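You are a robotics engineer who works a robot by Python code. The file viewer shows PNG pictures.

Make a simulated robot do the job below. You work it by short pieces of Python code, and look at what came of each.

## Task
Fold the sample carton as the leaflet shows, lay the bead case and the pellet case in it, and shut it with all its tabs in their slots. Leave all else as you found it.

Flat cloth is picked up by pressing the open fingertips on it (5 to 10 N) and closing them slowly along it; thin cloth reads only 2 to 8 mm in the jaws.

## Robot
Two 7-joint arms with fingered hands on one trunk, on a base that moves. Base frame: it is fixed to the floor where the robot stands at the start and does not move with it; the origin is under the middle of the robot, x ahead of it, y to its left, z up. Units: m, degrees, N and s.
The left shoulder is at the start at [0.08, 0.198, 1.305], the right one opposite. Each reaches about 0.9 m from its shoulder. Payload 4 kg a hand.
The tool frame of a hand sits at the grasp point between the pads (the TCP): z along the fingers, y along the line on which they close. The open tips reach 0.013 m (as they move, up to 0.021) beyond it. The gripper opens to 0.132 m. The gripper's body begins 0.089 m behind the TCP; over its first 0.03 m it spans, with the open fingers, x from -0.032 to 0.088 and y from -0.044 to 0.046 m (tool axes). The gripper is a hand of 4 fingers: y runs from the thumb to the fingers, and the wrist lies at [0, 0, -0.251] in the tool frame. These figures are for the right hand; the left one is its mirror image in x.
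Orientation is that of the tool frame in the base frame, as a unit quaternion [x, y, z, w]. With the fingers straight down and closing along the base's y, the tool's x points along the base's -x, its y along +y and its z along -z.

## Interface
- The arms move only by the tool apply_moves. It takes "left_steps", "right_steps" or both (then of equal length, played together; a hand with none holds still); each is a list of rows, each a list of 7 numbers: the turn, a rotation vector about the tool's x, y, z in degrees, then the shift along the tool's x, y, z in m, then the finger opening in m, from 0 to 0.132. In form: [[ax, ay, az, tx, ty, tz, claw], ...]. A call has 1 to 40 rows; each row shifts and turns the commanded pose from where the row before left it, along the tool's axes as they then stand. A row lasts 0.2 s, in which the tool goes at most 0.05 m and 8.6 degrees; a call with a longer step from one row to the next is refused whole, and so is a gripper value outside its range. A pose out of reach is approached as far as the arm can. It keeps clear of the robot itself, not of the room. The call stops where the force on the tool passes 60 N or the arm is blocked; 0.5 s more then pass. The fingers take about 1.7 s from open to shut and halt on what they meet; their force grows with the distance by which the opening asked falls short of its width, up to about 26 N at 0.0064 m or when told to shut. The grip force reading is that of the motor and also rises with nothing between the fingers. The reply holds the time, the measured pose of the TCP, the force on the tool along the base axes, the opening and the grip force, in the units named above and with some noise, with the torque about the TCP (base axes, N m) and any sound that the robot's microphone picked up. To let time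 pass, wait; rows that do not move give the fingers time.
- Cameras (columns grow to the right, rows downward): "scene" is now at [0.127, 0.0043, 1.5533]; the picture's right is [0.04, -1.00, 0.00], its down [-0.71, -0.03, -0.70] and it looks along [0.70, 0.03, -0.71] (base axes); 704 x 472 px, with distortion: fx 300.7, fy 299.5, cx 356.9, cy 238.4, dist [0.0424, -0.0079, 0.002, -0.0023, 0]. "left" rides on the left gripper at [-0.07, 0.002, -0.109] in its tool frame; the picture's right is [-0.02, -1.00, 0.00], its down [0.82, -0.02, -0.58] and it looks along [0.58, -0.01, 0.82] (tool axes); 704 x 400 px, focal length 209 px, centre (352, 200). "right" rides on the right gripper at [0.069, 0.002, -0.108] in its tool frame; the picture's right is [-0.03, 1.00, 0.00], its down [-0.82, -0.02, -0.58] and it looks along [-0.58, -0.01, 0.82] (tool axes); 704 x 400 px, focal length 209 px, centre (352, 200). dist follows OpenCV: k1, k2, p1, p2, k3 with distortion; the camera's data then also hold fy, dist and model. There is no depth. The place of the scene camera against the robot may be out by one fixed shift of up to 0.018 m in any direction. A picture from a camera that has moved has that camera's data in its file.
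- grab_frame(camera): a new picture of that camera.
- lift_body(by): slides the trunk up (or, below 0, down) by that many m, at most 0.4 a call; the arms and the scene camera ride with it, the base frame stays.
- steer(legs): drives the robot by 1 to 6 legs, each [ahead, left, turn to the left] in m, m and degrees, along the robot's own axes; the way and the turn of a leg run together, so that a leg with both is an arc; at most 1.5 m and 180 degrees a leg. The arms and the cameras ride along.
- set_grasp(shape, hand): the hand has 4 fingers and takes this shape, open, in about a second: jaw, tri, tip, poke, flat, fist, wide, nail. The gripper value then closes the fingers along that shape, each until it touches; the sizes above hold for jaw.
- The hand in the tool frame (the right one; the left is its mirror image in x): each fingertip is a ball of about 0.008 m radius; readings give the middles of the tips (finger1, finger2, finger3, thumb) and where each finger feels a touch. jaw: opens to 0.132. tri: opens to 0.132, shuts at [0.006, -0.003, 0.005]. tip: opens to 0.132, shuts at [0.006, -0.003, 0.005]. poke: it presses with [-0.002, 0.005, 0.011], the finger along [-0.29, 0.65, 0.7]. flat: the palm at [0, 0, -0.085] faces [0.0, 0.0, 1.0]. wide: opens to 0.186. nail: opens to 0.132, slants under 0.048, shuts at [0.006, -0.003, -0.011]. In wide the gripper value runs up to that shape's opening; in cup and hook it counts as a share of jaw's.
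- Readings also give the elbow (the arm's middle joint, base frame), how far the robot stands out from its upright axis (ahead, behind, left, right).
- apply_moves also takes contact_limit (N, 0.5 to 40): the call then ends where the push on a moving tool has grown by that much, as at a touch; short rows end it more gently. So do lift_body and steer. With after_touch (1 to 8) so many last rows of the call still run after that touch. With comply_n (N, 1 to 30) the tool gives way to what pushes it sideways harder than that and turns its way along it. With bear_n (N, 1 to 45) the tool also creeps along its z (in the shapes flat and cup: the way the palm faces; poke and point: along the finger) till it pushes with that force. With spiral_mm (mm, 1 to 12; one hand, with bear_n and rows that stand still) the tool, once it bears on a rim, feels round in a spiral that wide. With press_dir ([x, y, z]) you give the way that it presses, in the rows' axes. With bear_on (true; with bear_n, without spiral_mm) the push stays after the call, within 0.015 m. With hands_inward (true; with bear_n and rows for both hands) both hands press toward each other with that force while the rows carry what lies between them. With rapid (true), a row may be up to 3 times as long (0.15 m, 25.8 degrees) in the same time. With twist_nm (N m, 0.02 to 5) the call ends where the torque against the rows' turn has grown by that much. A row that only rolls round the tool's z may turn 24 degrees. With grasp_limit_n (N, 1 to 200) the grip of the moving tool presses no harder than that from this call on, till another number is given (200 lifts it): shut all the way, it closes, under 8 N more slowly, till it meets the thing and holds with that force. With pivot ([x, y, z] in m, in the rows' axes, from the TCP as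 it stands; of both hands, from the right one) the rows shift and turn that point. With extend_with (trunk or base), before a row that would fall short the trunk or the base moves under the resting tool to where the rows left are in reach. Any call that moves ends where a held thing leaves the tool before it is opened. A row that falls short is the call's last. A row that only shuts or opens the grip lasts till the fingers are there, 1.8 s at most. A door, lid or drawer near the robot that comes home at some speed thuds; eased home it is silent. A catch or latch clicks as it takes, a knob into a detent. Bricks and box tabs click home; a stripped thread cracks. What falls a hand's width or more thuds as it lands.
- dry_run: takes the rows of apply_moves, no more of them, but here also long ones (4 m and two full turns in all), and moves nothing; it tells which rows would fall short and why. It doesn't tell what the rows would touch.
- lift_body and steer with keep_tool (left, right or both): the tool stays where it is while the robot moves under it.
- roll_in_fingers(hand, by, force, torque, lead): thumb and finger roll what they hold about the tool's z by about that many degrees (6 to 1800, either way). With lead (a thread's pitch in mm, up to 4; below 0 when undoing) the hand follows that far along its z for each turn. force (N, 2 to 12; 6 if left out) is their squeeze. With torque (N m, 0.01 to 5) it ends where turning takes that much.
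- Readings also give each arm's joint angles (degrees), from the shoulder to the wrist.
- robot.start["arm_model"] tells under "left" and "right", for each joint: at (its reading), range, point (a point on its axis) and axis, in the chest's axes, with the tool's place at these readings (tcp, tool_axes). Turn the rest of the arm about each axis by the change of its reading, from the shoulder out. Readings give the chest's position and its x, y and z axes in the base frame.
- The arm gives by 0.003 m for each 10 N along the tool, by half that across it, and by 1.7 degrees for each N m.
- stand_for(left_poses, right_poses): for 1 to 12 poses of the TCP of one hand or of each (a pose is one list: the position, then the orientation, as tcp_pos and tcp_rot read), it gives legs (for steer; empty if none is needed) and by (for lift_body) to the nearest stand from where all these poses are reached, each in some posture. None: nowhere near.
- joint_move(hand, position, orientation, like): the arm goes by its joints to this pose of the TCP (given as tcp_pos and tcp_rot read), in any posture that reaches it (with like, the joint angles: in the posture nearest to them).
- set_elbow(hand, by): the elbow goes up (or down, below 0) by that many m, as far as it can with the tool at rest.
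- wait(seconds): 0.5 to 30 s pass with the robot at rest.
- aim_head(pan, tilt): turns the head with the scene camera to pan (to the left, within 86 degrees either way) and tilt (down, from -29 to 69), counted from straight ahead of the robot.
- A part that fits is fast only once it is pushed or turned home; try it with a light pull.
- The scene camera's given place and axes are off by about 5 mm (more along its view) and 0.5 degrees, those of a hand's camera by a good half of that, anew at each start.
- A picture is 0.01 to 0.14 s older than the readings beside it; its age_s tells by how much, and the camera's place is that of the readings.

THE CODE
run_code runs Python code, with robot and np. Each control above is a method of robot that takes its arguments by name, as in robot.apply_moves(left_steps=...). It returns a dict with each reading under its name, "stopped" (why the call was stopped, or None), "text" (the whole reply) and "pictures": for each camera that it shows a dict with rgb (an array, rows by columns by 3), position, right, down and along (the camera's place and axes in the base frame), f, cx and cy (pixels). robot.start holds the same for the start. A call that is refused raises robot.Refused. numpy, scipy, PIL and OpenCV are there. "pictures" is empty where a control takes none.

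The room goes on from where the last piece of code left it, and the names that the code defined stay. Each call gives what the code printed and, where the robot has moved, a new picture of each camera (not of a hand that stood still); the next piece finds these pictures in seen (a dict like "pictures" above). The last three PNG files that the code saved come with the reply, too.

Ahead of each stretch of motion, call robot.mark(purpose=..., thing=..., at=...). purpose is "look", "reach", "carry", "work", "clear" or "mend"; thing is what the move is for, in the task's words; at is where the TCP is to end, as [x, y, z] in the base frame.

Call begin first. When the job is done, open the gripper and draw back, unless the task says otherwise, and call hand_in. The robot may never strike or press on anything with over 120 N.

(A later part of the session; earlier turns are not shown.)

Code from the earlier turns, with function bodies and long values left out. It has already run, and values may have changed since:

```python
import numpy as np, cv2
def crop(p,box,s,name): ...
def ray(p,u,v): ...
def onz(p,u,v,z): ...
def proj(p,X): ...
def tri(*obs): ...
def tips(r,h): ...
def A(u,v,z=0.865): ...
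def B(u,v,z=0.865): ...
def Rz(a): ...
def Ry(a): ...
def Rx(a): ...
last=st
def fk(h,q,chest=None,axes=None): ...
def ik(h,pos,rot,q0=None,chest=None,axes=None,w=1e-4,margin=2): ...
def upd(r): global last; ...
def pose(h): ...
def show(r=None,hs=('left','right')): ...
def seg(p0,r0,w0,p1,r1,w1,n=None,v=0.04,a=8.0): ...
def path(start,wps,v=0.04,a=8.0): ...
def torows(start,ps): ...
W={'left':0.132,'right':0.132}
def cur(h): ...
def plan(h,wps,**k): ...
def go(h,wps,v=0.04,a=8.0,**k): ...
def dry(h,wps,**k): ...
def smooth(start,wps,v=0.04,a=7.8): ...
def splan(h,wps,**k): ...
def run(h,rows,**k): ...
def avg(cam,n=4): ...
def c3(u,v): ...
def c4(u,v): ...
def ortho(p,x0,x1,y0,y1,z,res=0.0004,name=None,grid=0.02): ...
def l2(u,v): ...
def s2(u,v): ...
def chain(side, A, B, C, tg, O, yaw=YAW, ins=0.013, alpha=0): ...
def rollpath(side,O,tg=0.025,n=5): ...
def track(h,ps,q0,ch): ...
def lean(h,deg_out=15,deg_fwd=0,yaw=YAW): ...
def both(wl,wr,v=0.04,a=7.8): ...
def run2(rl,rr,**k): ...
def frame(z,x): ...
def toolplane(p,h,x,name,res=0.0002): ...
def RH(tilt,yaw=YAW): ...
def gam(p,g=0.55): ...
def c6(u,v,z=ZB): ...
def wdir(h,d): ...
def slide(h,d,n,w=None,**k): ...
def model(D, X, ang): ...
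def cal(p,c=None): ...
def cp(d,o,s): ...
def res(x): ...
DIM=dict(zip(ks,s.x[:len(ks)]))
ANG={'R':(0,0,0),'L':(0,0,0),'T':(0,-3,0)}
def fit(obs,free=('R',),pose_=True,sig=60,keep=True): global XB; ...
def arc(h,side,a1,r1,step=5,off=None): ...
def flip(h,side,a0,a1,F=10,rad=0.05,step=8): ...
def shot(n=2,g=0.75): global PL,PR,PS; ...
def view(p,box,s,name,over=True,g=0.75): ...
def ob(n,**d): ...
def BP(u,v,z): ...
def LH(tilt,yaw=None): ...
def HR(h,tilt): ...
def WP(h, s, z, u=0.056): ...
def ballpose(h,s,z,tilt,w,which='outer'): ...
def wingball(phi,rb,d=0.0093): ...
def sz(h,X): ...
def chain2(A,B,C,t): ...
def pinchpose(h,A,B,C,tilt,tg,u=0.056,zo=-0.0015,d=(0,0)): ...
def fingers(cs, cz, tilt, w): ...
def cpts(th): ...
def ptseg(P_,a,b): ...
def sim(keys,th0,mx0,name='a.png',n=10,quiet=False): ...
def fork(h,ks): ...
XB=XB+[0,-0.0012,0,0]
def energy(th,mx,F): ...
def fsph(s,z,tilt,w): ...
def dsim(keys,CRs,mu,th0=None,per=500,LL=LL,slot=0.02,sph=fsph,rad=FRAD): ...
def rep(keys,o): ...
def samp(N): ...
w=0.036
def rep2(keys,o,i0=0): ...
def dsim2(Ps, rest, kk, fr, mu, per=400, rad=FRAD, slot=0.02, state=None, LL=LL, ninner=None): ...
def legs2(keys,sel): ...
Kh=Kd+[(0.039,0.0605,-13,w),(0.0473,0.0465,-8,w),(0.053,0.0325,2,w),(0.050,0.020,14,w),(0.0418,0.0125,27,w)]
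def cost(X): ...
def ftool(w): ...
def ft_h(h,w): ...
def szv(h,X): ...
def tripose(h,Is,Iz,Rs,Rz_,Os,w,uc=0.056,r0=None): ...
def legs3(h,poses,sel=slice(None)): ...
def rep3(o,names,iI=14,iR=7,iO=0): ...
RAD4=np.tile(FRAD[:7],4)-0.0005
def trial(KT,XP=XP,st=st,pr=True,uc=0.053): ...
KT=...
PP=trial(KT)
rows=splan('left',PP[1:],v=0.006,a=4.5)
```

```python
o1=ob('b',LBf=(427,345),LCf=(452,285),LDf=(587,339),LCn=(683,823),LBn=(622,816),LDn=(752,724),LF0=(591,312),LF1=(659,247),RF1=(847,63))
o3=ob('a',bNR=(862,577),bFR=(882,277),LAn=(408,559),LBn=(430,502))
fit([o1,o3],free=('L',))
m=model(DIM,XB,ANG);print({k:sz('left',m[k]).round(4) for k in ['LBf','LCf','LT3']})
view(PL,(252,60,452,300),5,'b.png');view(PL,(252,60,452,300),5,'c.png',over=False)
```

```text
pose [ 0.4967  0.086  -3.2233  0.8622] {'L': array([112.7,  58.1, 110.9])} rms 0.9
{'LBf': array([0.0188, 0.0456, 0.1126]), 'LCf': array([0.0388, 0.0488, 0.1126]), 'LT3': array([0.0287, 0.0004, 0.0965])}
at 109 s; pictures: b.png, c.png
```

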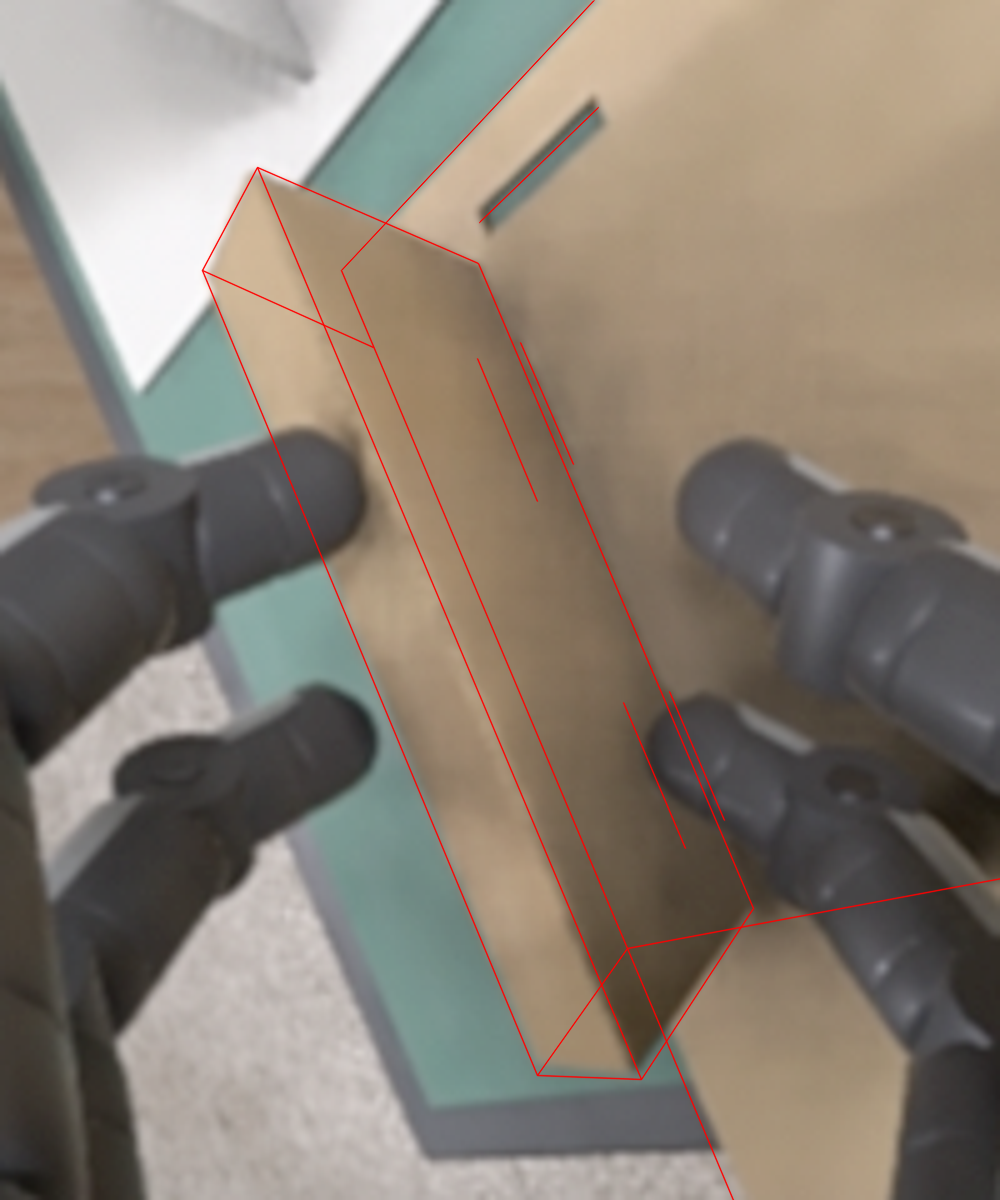

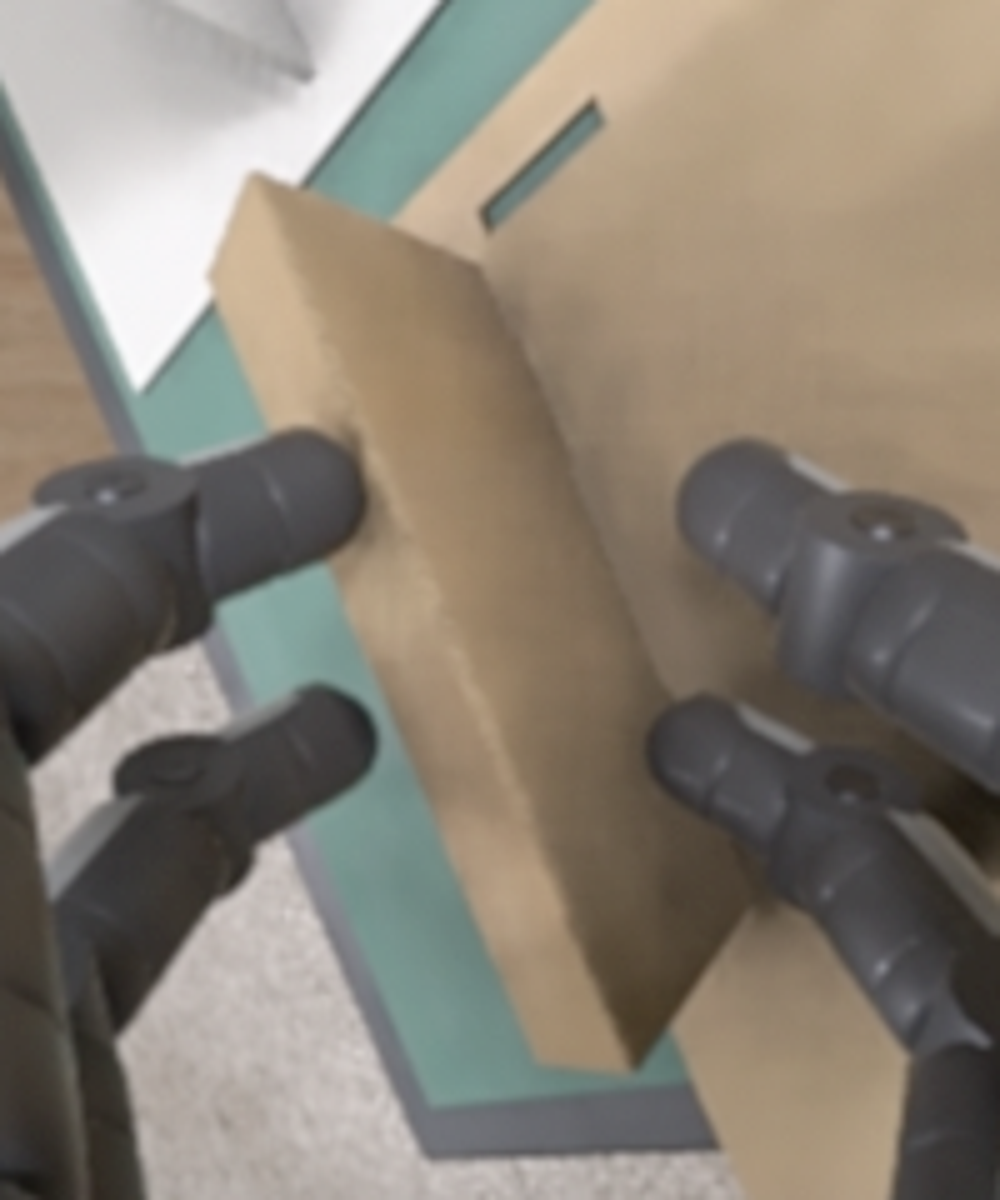

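```python
XB[:3]=[0.4967,0.0848,-2.6]
out=Rz(XB[2]).apply([0,1,0]);p0=cur('left')[0]
robot.mark(purpose='work',thing='sample carton',at=[float(x) for x in p0+out*0.011])
slide('left',out*0.011,8,bear_n=6,press_dir=[float(x) for x in wdir('left',np.array([0,0,-1.]))]);show();print(szv('left',tips(last,'left')).round(4))
print([l for l in last['text'].split('\n') if 'sound' in l or 'hear' in l or 'click' in l])
shot(2);view(PS,(240,170,400,290),8,'a.png',over=False);view(PL,(252,60,452,300),5,'b.png',over=False)
```

```text
t 111.2 stopped None base [0.004, 0.0471, -0.0] chest [0.0065, 0.0452, 1.4021]
left pos [0.5534, 0.2149, 0.9014] x [-0.69  0.7  -0.2 ] z [ 0.58  0.36 -0.73] F [-0.3, -2.1, 7.6] w 0.037 gf 0.0 q [-20.3, -23.5, 48.6, 66.5, 121.7, 78.3, -125.6]
right pos [0.5599, -0.0953, 0.873] x [ 1. -0.  0.] z [ 0.    0.02 -1.  ] F [0.7, 0.6, 13.1] w 0.1312 gf 0.1 q [-6.4, 6.6, 43.2, 41.1, 145.1, 110.5, -119.4]
left_touch: [[-0.0153, 0.0239, 0.0117], -, [0.0214, -0.0195, 0.0061], -]
right_still pressing with: 14
right_touch: [[0.018, 0.074, 0.012], [-0.0182, 0.074, 0.0128], [-0.0195, -0.0761, 0.0116], [0.0183, -0.0755, 0.0107]]
left joints allow a turn about the tool's z of: [50.0, -300.0]
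stops so far: 1
[[ 0.0176  0.0584  0.0778]
 [-0.005   0.049   0.0516]
 [ 0.0277  0.0166  0.0299]
 [ 0.0529  0.0234  0.0568]]
[]
at 111 s; pictures: scene, left, a.png, b.png
```

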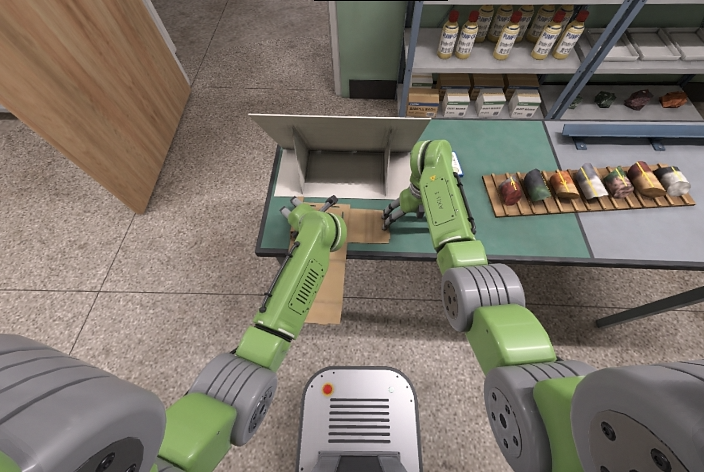

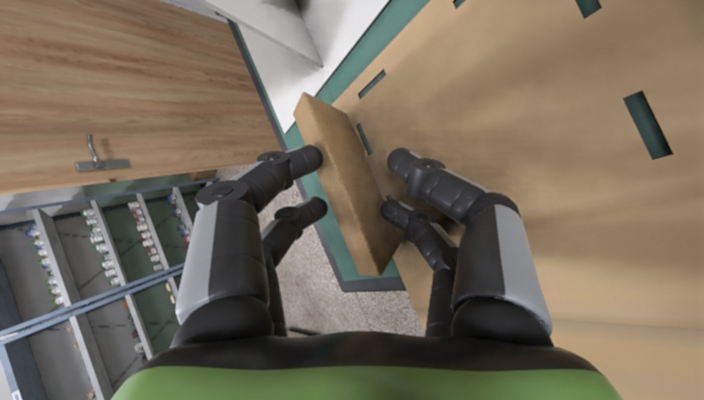

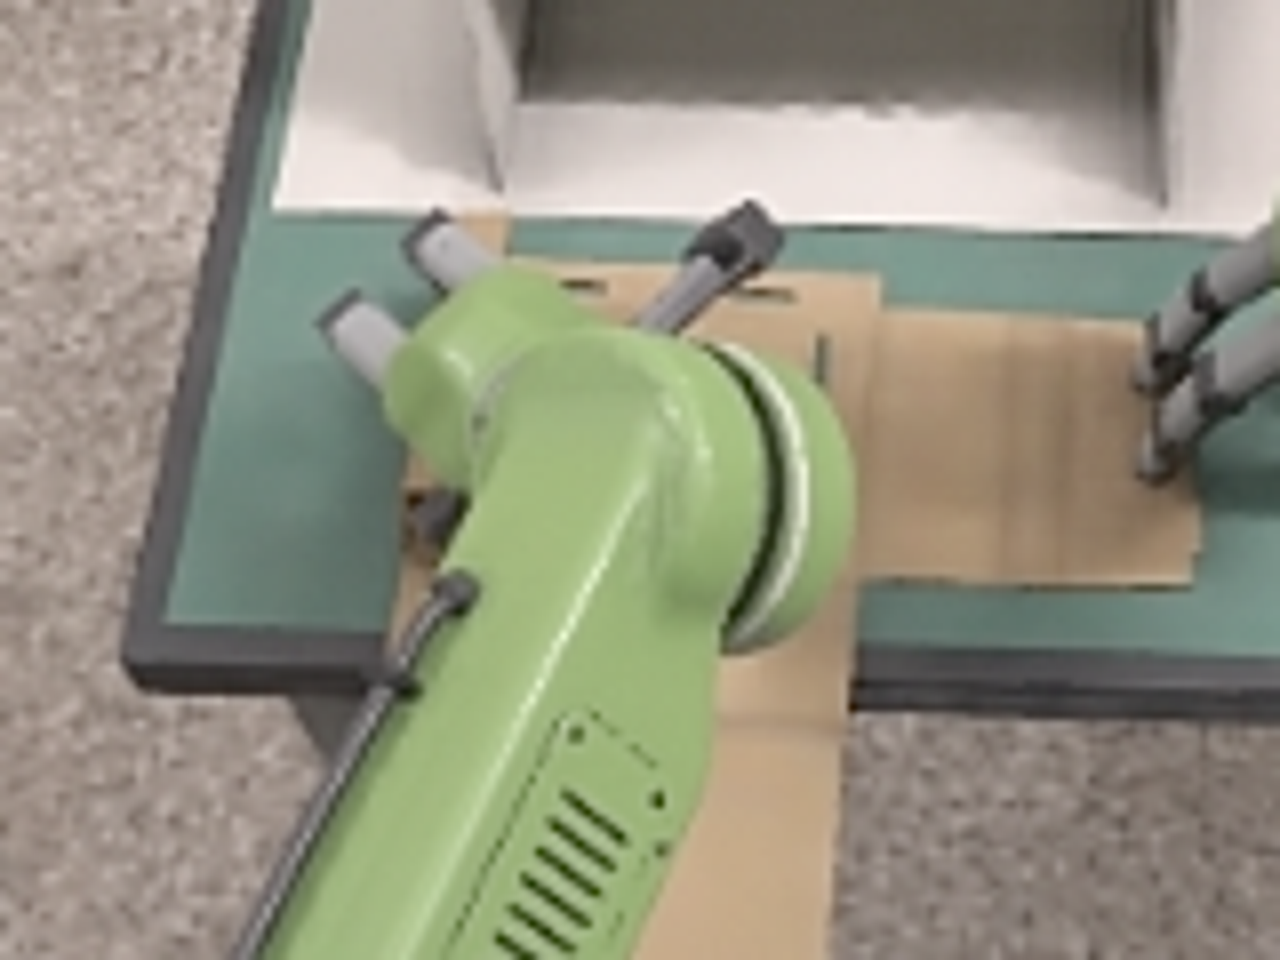

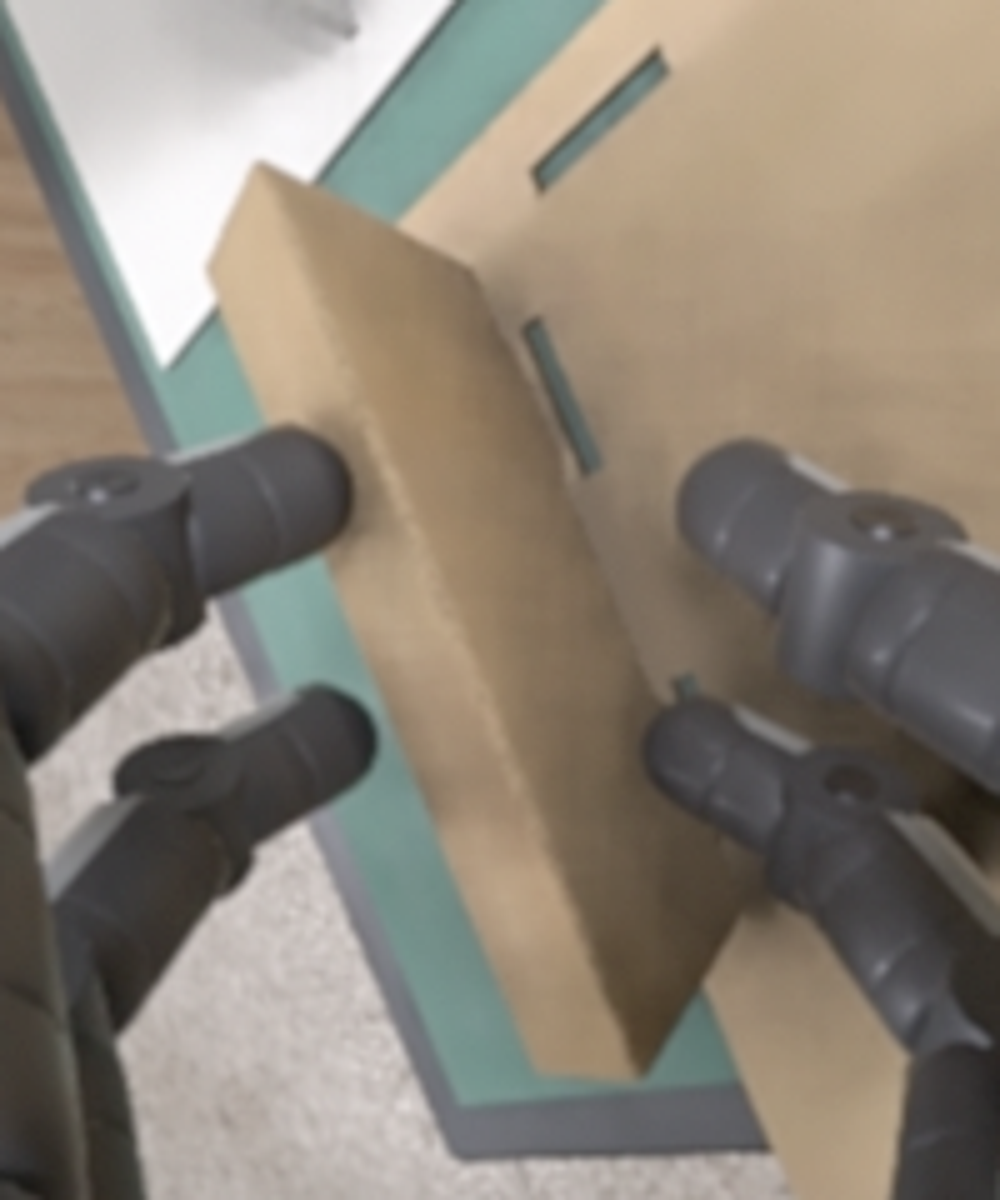

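```python
o1=ob('b',LBf=(207,270),LCf=(259,160),LDf=(473,270),LCn=(642,1079),LBn=(534,1074),LDn=(742,912),LF0=(535,184),LF1=(664,57),LS3=(531,322),LS2=(592,473),LS1=(682,678))
o3=ob('a',bNR=(862,577),bFR=(882,277),LAn=(406,559),LBn=(406,495))
X_,an=fit([o1,o3],free=('L',))
m=model(DIM,XB,ANG);print({k:sz('left',m[k]).round(4) for k in ['LBf','LCf','LT3']})
view(PL,(252,60,452,300),5,'b.png');view(PL,(330,100,400,200),12,'c.png',over=False,g=0.9)
print(last['text'])
```

```text
pose [ 0.4959  0.0857 -2.8117  0.8622] {'L': array([101. ,  73.9, 110. ])} rms 0.83
{'LBf': array([0.0093, 0.0485, 0.1126]), 'LCf': array([0.0295, 0.0503, 0.1126]), 'LT3': array([0.0168, 0.0025, 0.0965])}
t: 111.2
left_tcp_pos: [0.5534, 0.2149, 0.9014]
left_tcp_rot: [0.326, 0.871, 0.292, 0.225]
left_ft_force: [-0.3, -2.1, 7.6]
left_wrist_torque: [0.06, -0.21, 0.02]
left_grip_width: 0.037
left_grasp_force: 0.0
left_shape: jaw
left_fingertips: [[-0.0178, 0.0283, 0.0049], [0.018, 0.0258, 0.0057], [0.0183, -0.025, 0.0044], [-0.0192, -0.0257, 0.0049]]
left_touch: [[-0.0153, 0.0239, 0.0117], -, [0.0214, -0.0195, 0.0061], -]
left_joint angles: [-20.3, -23.5, 48.6, 66.5, 121.7, 78.3, -125.6]
left_elbow: [0.1201, 0.2279, 1.1128]
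right_tcp_pos: [0.5599, -0.0953, 0.873]
right_tcp_rot: [1.0, 0.0, 0.001, -0.008]
right_ft_force: [0.7, 0.6, 13.1]
right_still pressing with: 14
right_wrist_torque: [0.48, 0.05, 0.02]
right_grip_width: 0.1312
right_grasp_force: 0.1
right_shape: jaw
right_fingertips: [[0.0185, 0.074, 0.0046], [-0.0179, 0.0734, 0.005], [-0.0186, -0.0735, 0.0052], [0.0175, -0.0741, 0.0049]]
right_touch: [[0.018, 0.074, 0.012], [-0.0182, 0.074, 0.0128], [-0.0195, -0.0761, 0.0116], [0.0183, -0.0755, 0.0107]]
right_joint angles: [-6.4, 6.6, 43.2, 41.1, 145.1, 110.5, -119.4]
right_elbow: [0.2557, -0.133, 1.1544]
left joints allow a turn about the tool's z of: [50.0, -300.0]
trunk travel left (down, up): [-0.812, 0.028]
robot x, y, heading: [0.004, 0.0471, -0.0]
stands out: [0.648, 0.275, 0.29, 0.275]
chest position: [0.0065, 0.0452, 1.4021]
chest axes: [[1.0, 0.0005, 0.0002], [-0.0005, 1.0, 0.0003], [-0.0002, -0.0003, 1.0]]
head pan, tilt: [0.0, 62.0]
stops so far: 1
at 111 s; pictures: b.png, c.png
```

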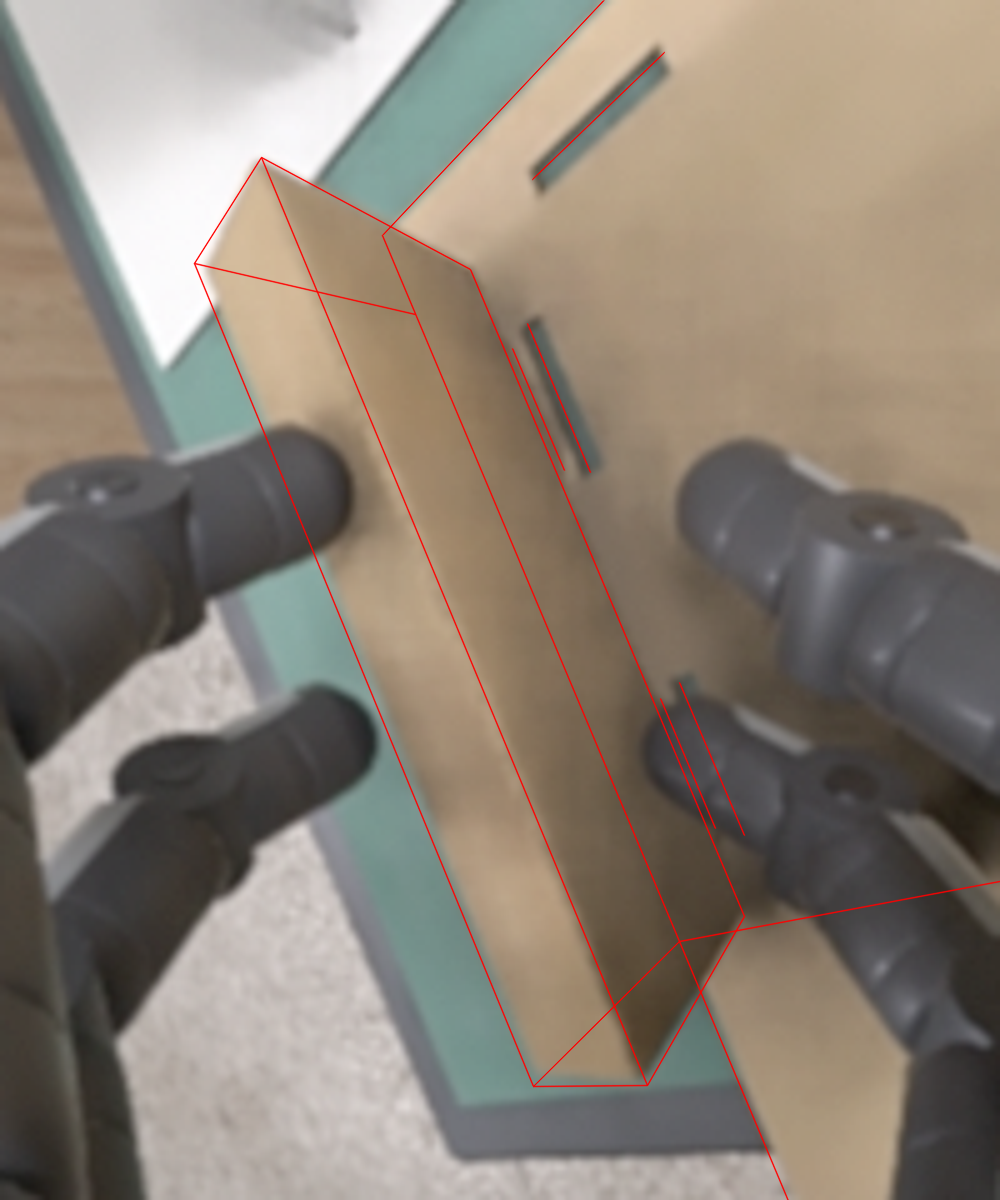

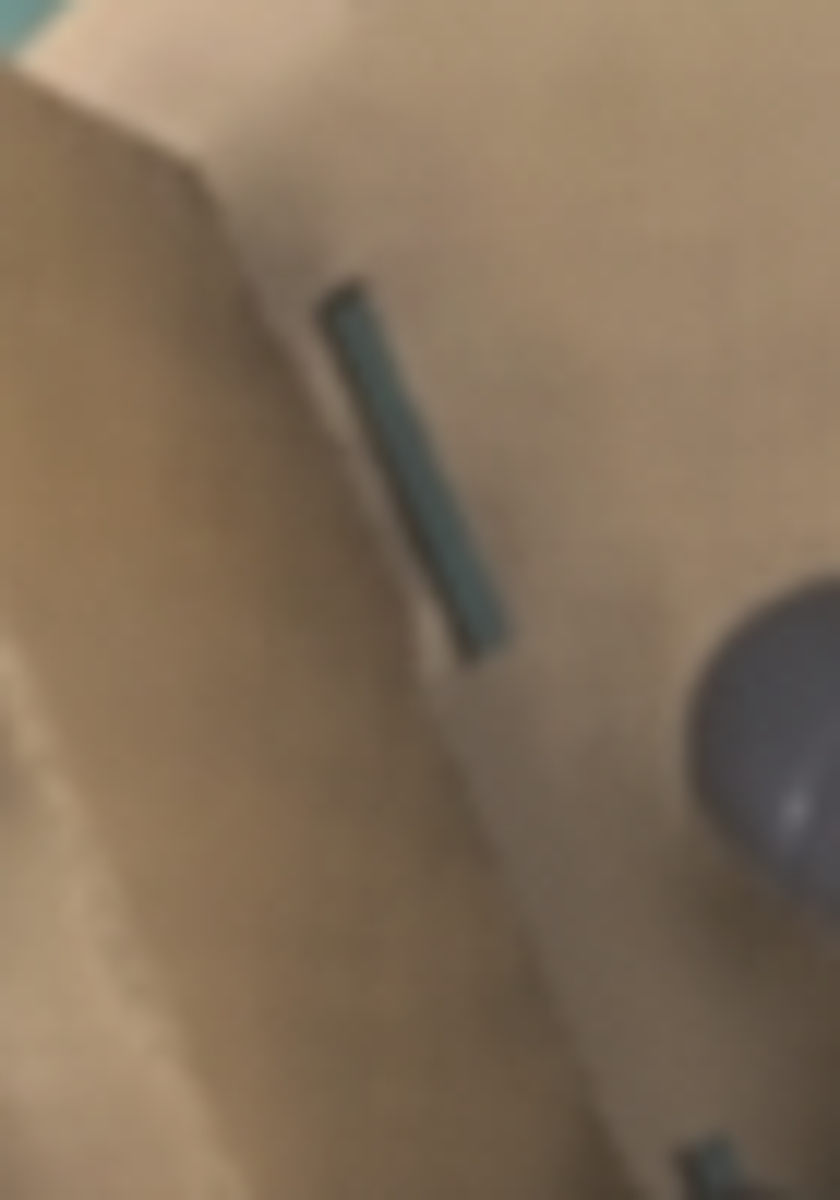

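```python
c=cur('left');q=szv('left',c[0]+c[1].apply(ftool(w)[[14,7,0]]));print(q.round(4))
tp=tripose('left',q[0,0]+0.003,q[0,1],q[1,0]-0.004,q[1,1],q[2,0]-0.004,w,uc=(q[0,2]+q[1,2])/2,r0=c[1])
print(tp[0],(tp[0]+tp[1].apply([0,0,-0.251])).round(3),np.degrees((c[1].inv()*tp[1]).magnitude()))
rows=splan('left',[tp],v=0.001,a=1.2);rows=[[0,0,0,0,0,0,w]]*3+rows+[[0,0,0,0,0,0,w]]*2;print(len(rows))
robot.mark(purpose='work',thing='sample carton',at=[float(x) for x in tp[0]])
def snd(): print([l for l in last['text'].split('\n') if any(k in l for k in('sound','hear','click','thud'))])
run('left',rows,bear_n=10,press_dir=[float(x) for x in wdir('left',np.array([0,0,-1.]))]);show();print(szv('left',tips(last,'left')).round(4));snd()
shot(2);view(PS,(240,170,400,290),8,'a.png',over=False);view(PL,(252,60,452,300),5,'b.png',over=False)
```

```text
[[ 0.0291  0.0156  0.0304]
 [ 0.0198  0.0569  0.0774]
 [-0.0041  0.0497  0.0515]]
bad 0.03205211111788428 0.015606788328607067 0.01579411322445715 0.05690880290485866 [-0.2  0.  -0.2 -0.   0.4 -0.   0.  -0.  -0. ]
[0.553  0.2176 0.9014] [0.384 0.226 1.086] 24.349843575605203
26
t 116.9 stopped None base [0.004, 0.0471, -0.0] chest [0.0032, 0.0439, 1.403]
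left pos [0.5522, 0.2164, 0.901] x [-0.52  0.68 -0.52] z [ 0.68 -0.03 -0.73] F [-3.3, -4.8, 13.7] w 0.0358 gf 0.1 q [-3.5, -32.0, 47.8, 76.3, 164.0, 57.2, -145.1]
right pos [0.5595, -0.0956, 0.8731] x [ 1.   -0.    0.01] z [ 0.01  0.02 -1.  ] F [2.0, 2.1, 13.7] w 0.1317 gf 0.0 q [-6.4, 6.7, 43.1, 41.0, 145.1, 110.3, -119.2]
left_mean force: [-2.36, -4.72, 12.72]
left_touch: [[-0.0135, 0.0227, 0.0143], -, [0.0211, -0.02, 0.0044], -]
right_mean force: [1.47, 1.06, 12.78]
right_still pressing with: 14
right_touch: [[0.0182, 0.0739, 0.0123], [-0.0185, 0.0743, 0.0119], [-0.0198, -0.0741, 0.0105], [0.0182, -0.0747, 0.0114]]
left joints allow a turn about the tool's z of: [30.0, -320.0]
stops so far: 1
[[ 0.0193  0.0562  0.0738]
 [-0.0064  0.0377  0.0559]
 [ 0.0336  0.0153  0.0309]
 [ 0.0569  0.0343  0.0516]]
[]
at 117 s; pictures: scene, left, a.png, b.png
```

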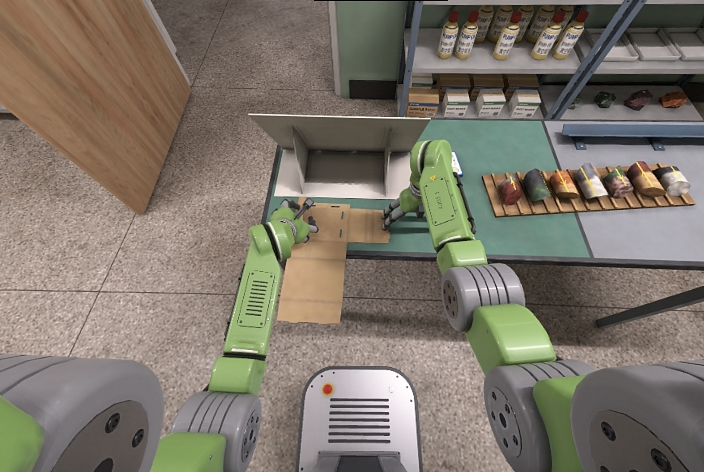

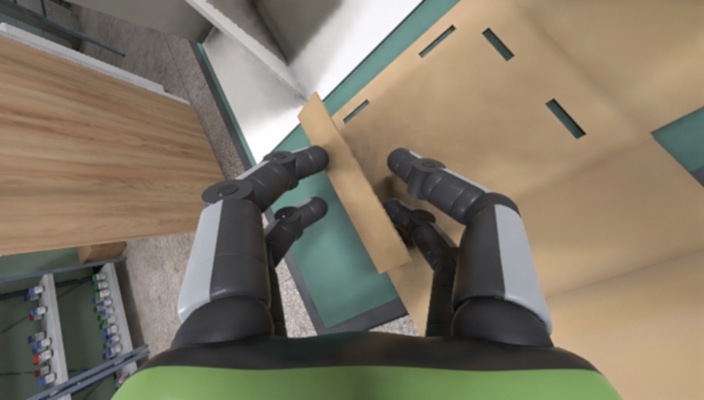

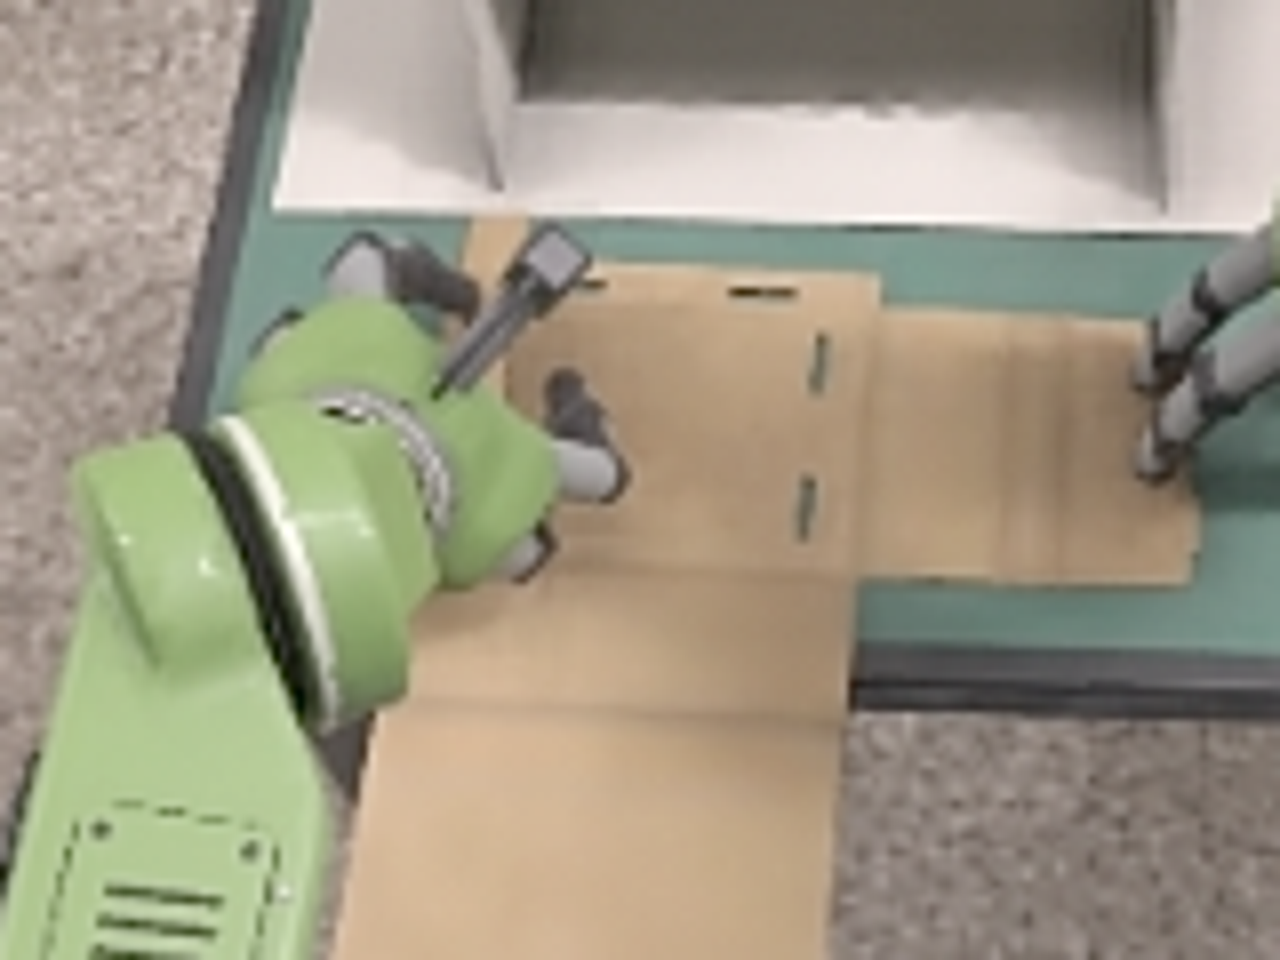

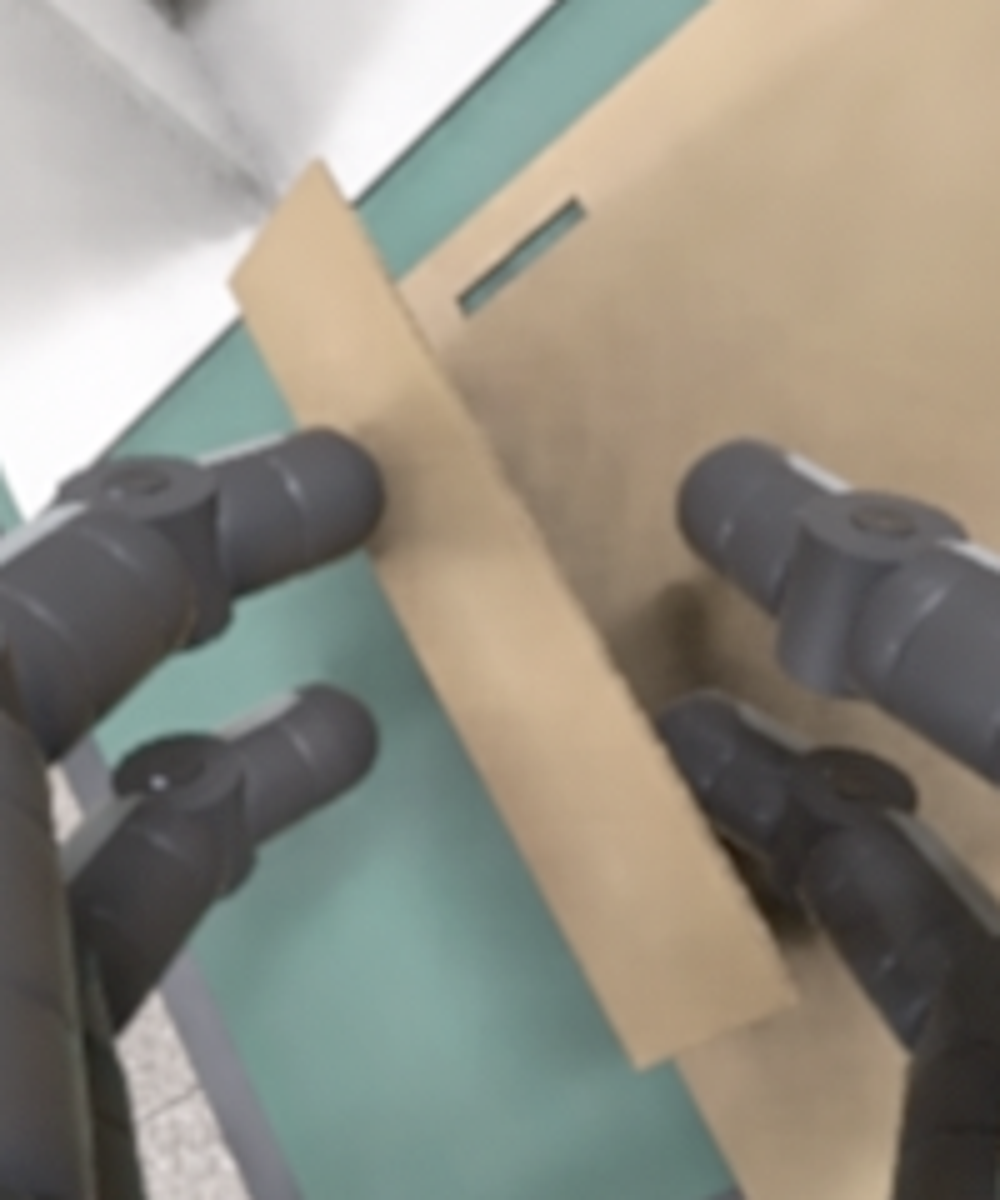

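```python
view(PL,(0,0,704,400),2,'c.png',over=False)
o1=ob('b',LBf=(231,287),LCf=(320,157),LCn=(796,1003),LBn=(638,1070),LF0=(462,310),LF1=(582,204))
o3=ob('a',bNR=(859,577),bFR=(880,275),LBf=(470,215),LCf=(530,214))
o4=ob('c',RS3=(972,60),RS2=(1024,117),RS1=(1097,201),RS0=(1164,274),bNR=(1303,266),RF1=(843,111),RF0=(908,53))
X_,an=fit([o1,o3,o4],free=('L',))
m=model(DIM,XB,ANG);print({k:sz('left',m[k]).round(4) for k in ['LBf','LCf','LT3']});print(szv('left',tips(last,'left')).round(4))
view(PL,(252,60,452,300),5,'b.png');view(PR,(0,0,352,300),3,'d.png')
```

```text
pose [ 0.4979  0.0857 -2.8062  0.8622] {'L': array([110.4,  62.7, 110. ])} rms 0.82
{'LBf': array([0.0169, 0.0463, 0.1126]), 'LCf': array([0.037 , 0.0488, 0.1126]), 'LT3': array([0.0259, 0.0006, 0.0965])}
[[ 0.0194  0.0562  0.0718]
 [-0.0063  0.0377  0.054 ]
 [ 0.0337  0.0153  0.0289]
 [ 0.057   0.0343  0.0496]]
at 117 s; pictures: c.png, b.png, d.png
```

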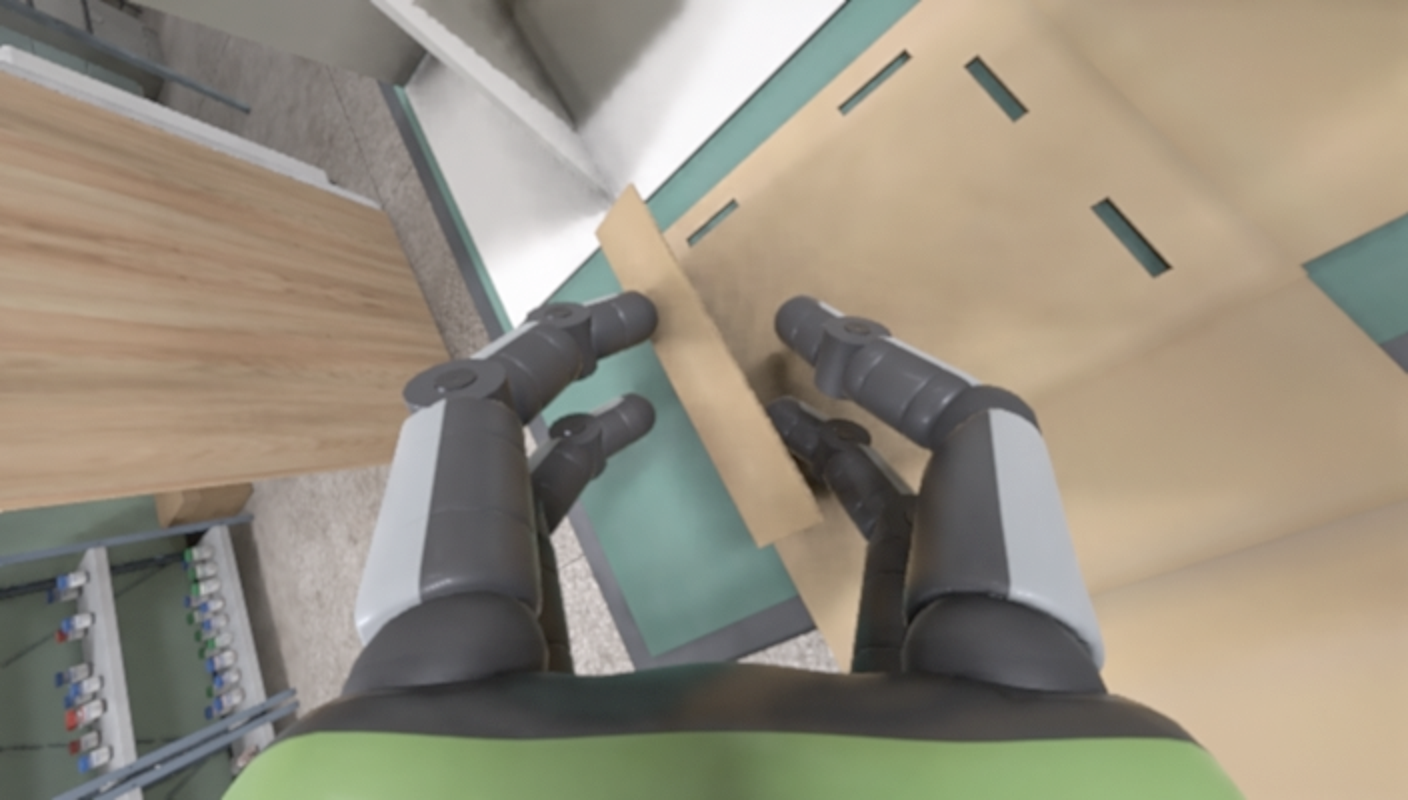

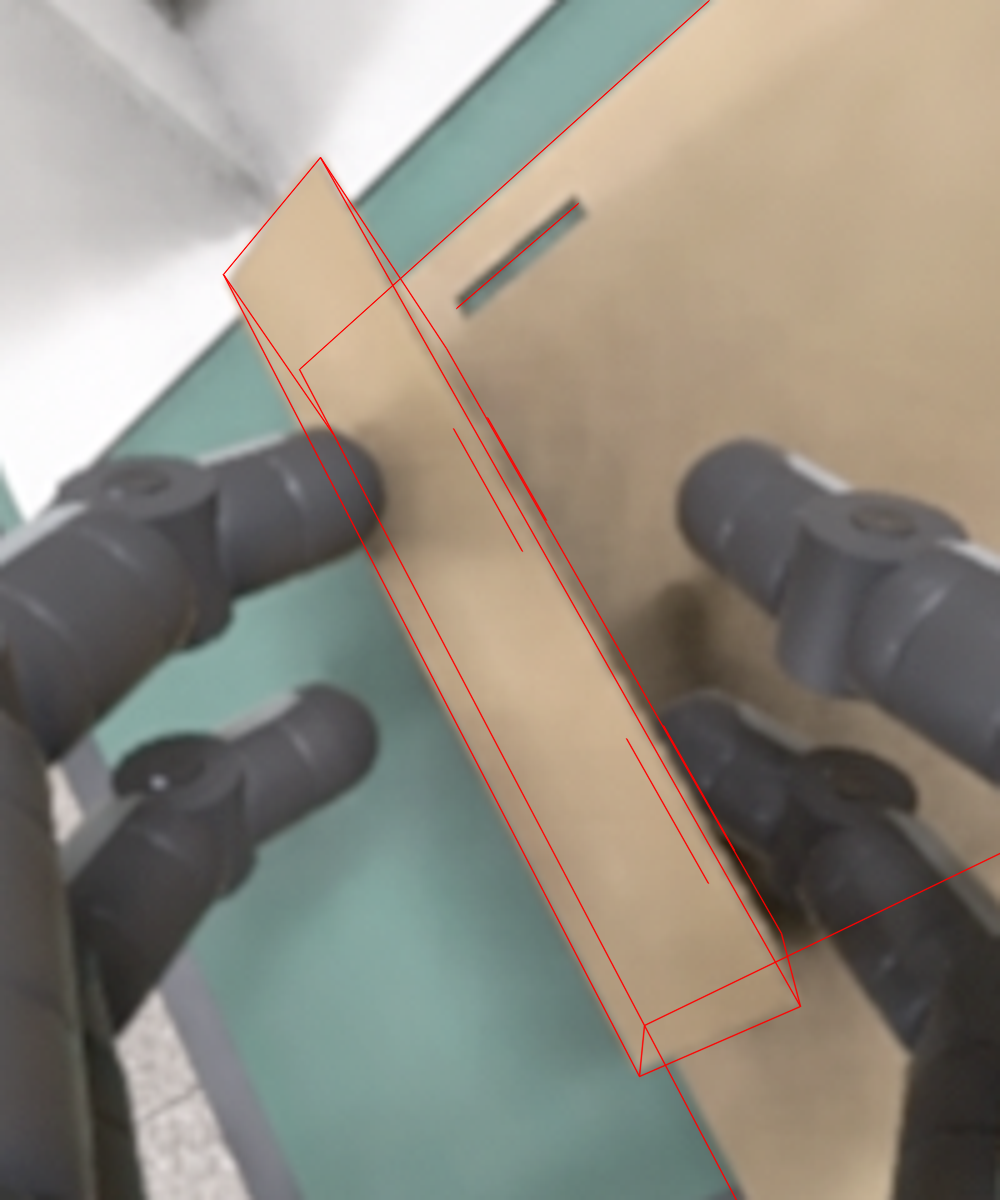

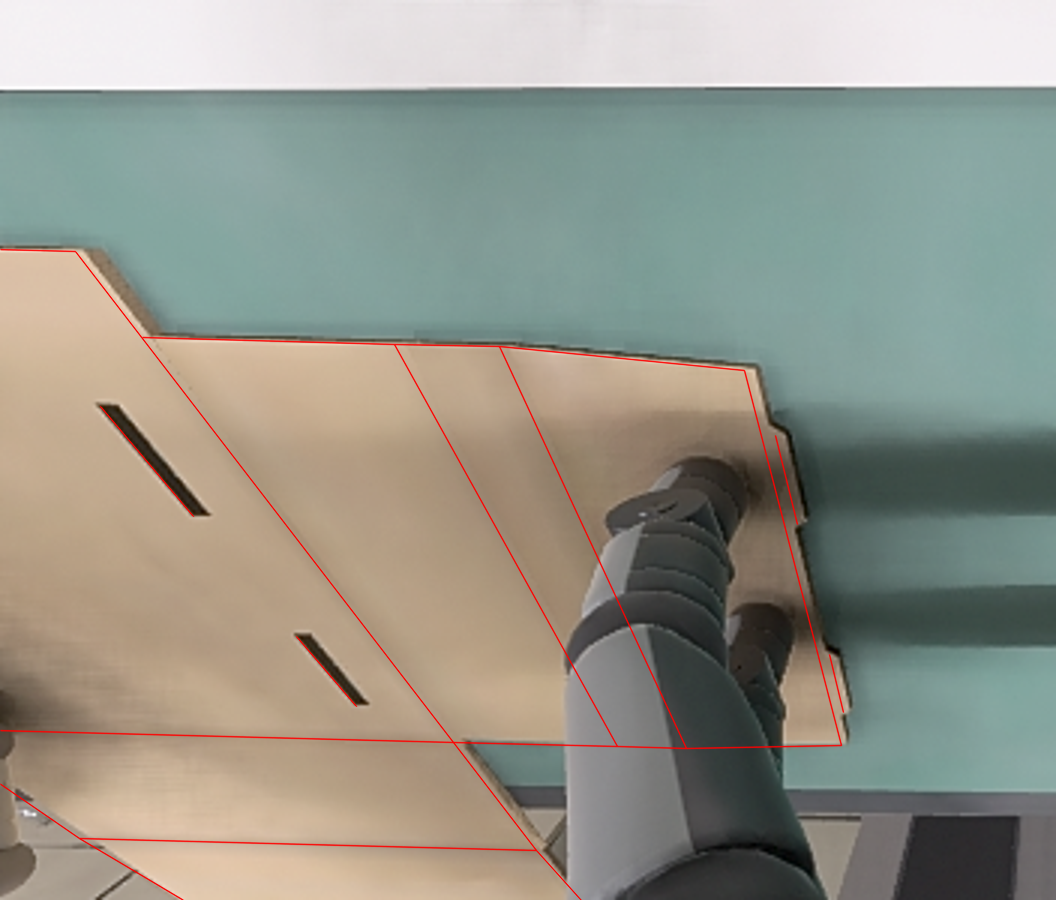

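```python
out=Rz(XB[2]).apply([0,1,0]);up=np.array([0,0,1.]);p0=cur('left')[0]
def relrows(h,ds,w=None): return [[0,0,0,*[float(x) for x in wdir(h,np.array(d))],W[h] if w is None else w] for d in ds]
robot.mark(purpose='mend',thing='sample carton',at=[float(x) for x in p0-out*0.012])
run('left',relrows('left',[up*0.004-out*0.002,up*0.003-out*0.003,up*0.001-out*0.004,-out*0.003-up*0.001,-up*0.002]));print(szv('left',tips(last,'left')).round(4),last['left_ft_force'],last.get('left_touch'))
dn=[float(x) for x in wdir('left',-up)]
run('left',[[0,0,0,0,0,0,w]]*5,bear_n=8,press_dir=dn);show();print(szv('left',tips(last,'left')).round(4));snd()
shot(2);view(PS,(240,170,400,290),8,'a.png',over=False);view(PL,(252,60,452,300),5,'b.png',over=False)
```

```text
[[0.024  0.0545 0.076 ]
 [0.0029 0.0352 0.0542]
 [0.0431 0.0135 0.029 ]
 [0.0662 0.0322 0.0502]] [-0.9, 0.1, 2.4] [[-0.0147, 0.0279, 0.0138], None, [0.0224, -0.0203, 0.0041], None]
t 119.9 stopped None base [0.004, 0.0471, -0.0] chest [0.0059, 0.0451, 1.4039]
left pos [0.5536, 0.2062, 0.8965] x [-0.53  0.68 -0.51] z [ 0.68 -0.03 -0.74] F [0.3, -1.4, 6.7] w 0.0368 gf 0.1 q [-5.6, -31.4, 47.4, 75.8, 161.8, 57.6, -142.1]
right pos [0.5598, -0.0954, 0.8731] x [ 1. -0.  0.] z [ 0.    0.01 -1.  ] F [0.6, 0.4, 12.9] w 0.1313 gf 0.0 q [-6.3, 6.6, 43.3, 41.1, 145.1, 110.5, -119.4]
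left_mean force: [0.97, -0.3, 5.66]
left_touch: [[-0.016, 0.0248, 0.0131], -, [0.0234, -0.0226, 0.0075], -]
right_mean force: [-0.57, -0.25, 13.61]
right_still pressing with: 14
right_touch: [[0.018, 0.0738, 0.0123], [-0.0183, 0.0737, 0.0123], [-0.0187, -0.0748, 0.0106], [0.0182, -0.0744, 0.0112]]
left joints allow a turn about the tool's z of: [30.0, -310.0]
stops so far: 1
[[0.0283 0.0517 0.0753]
 [0.0038 0.0331 0.0558]
 [0.0439 0.011  0.0306]
 [0.0671 0.0298 0.0515]]
[]
at 120 s; pictures: scene, left, a.png, b.png
```

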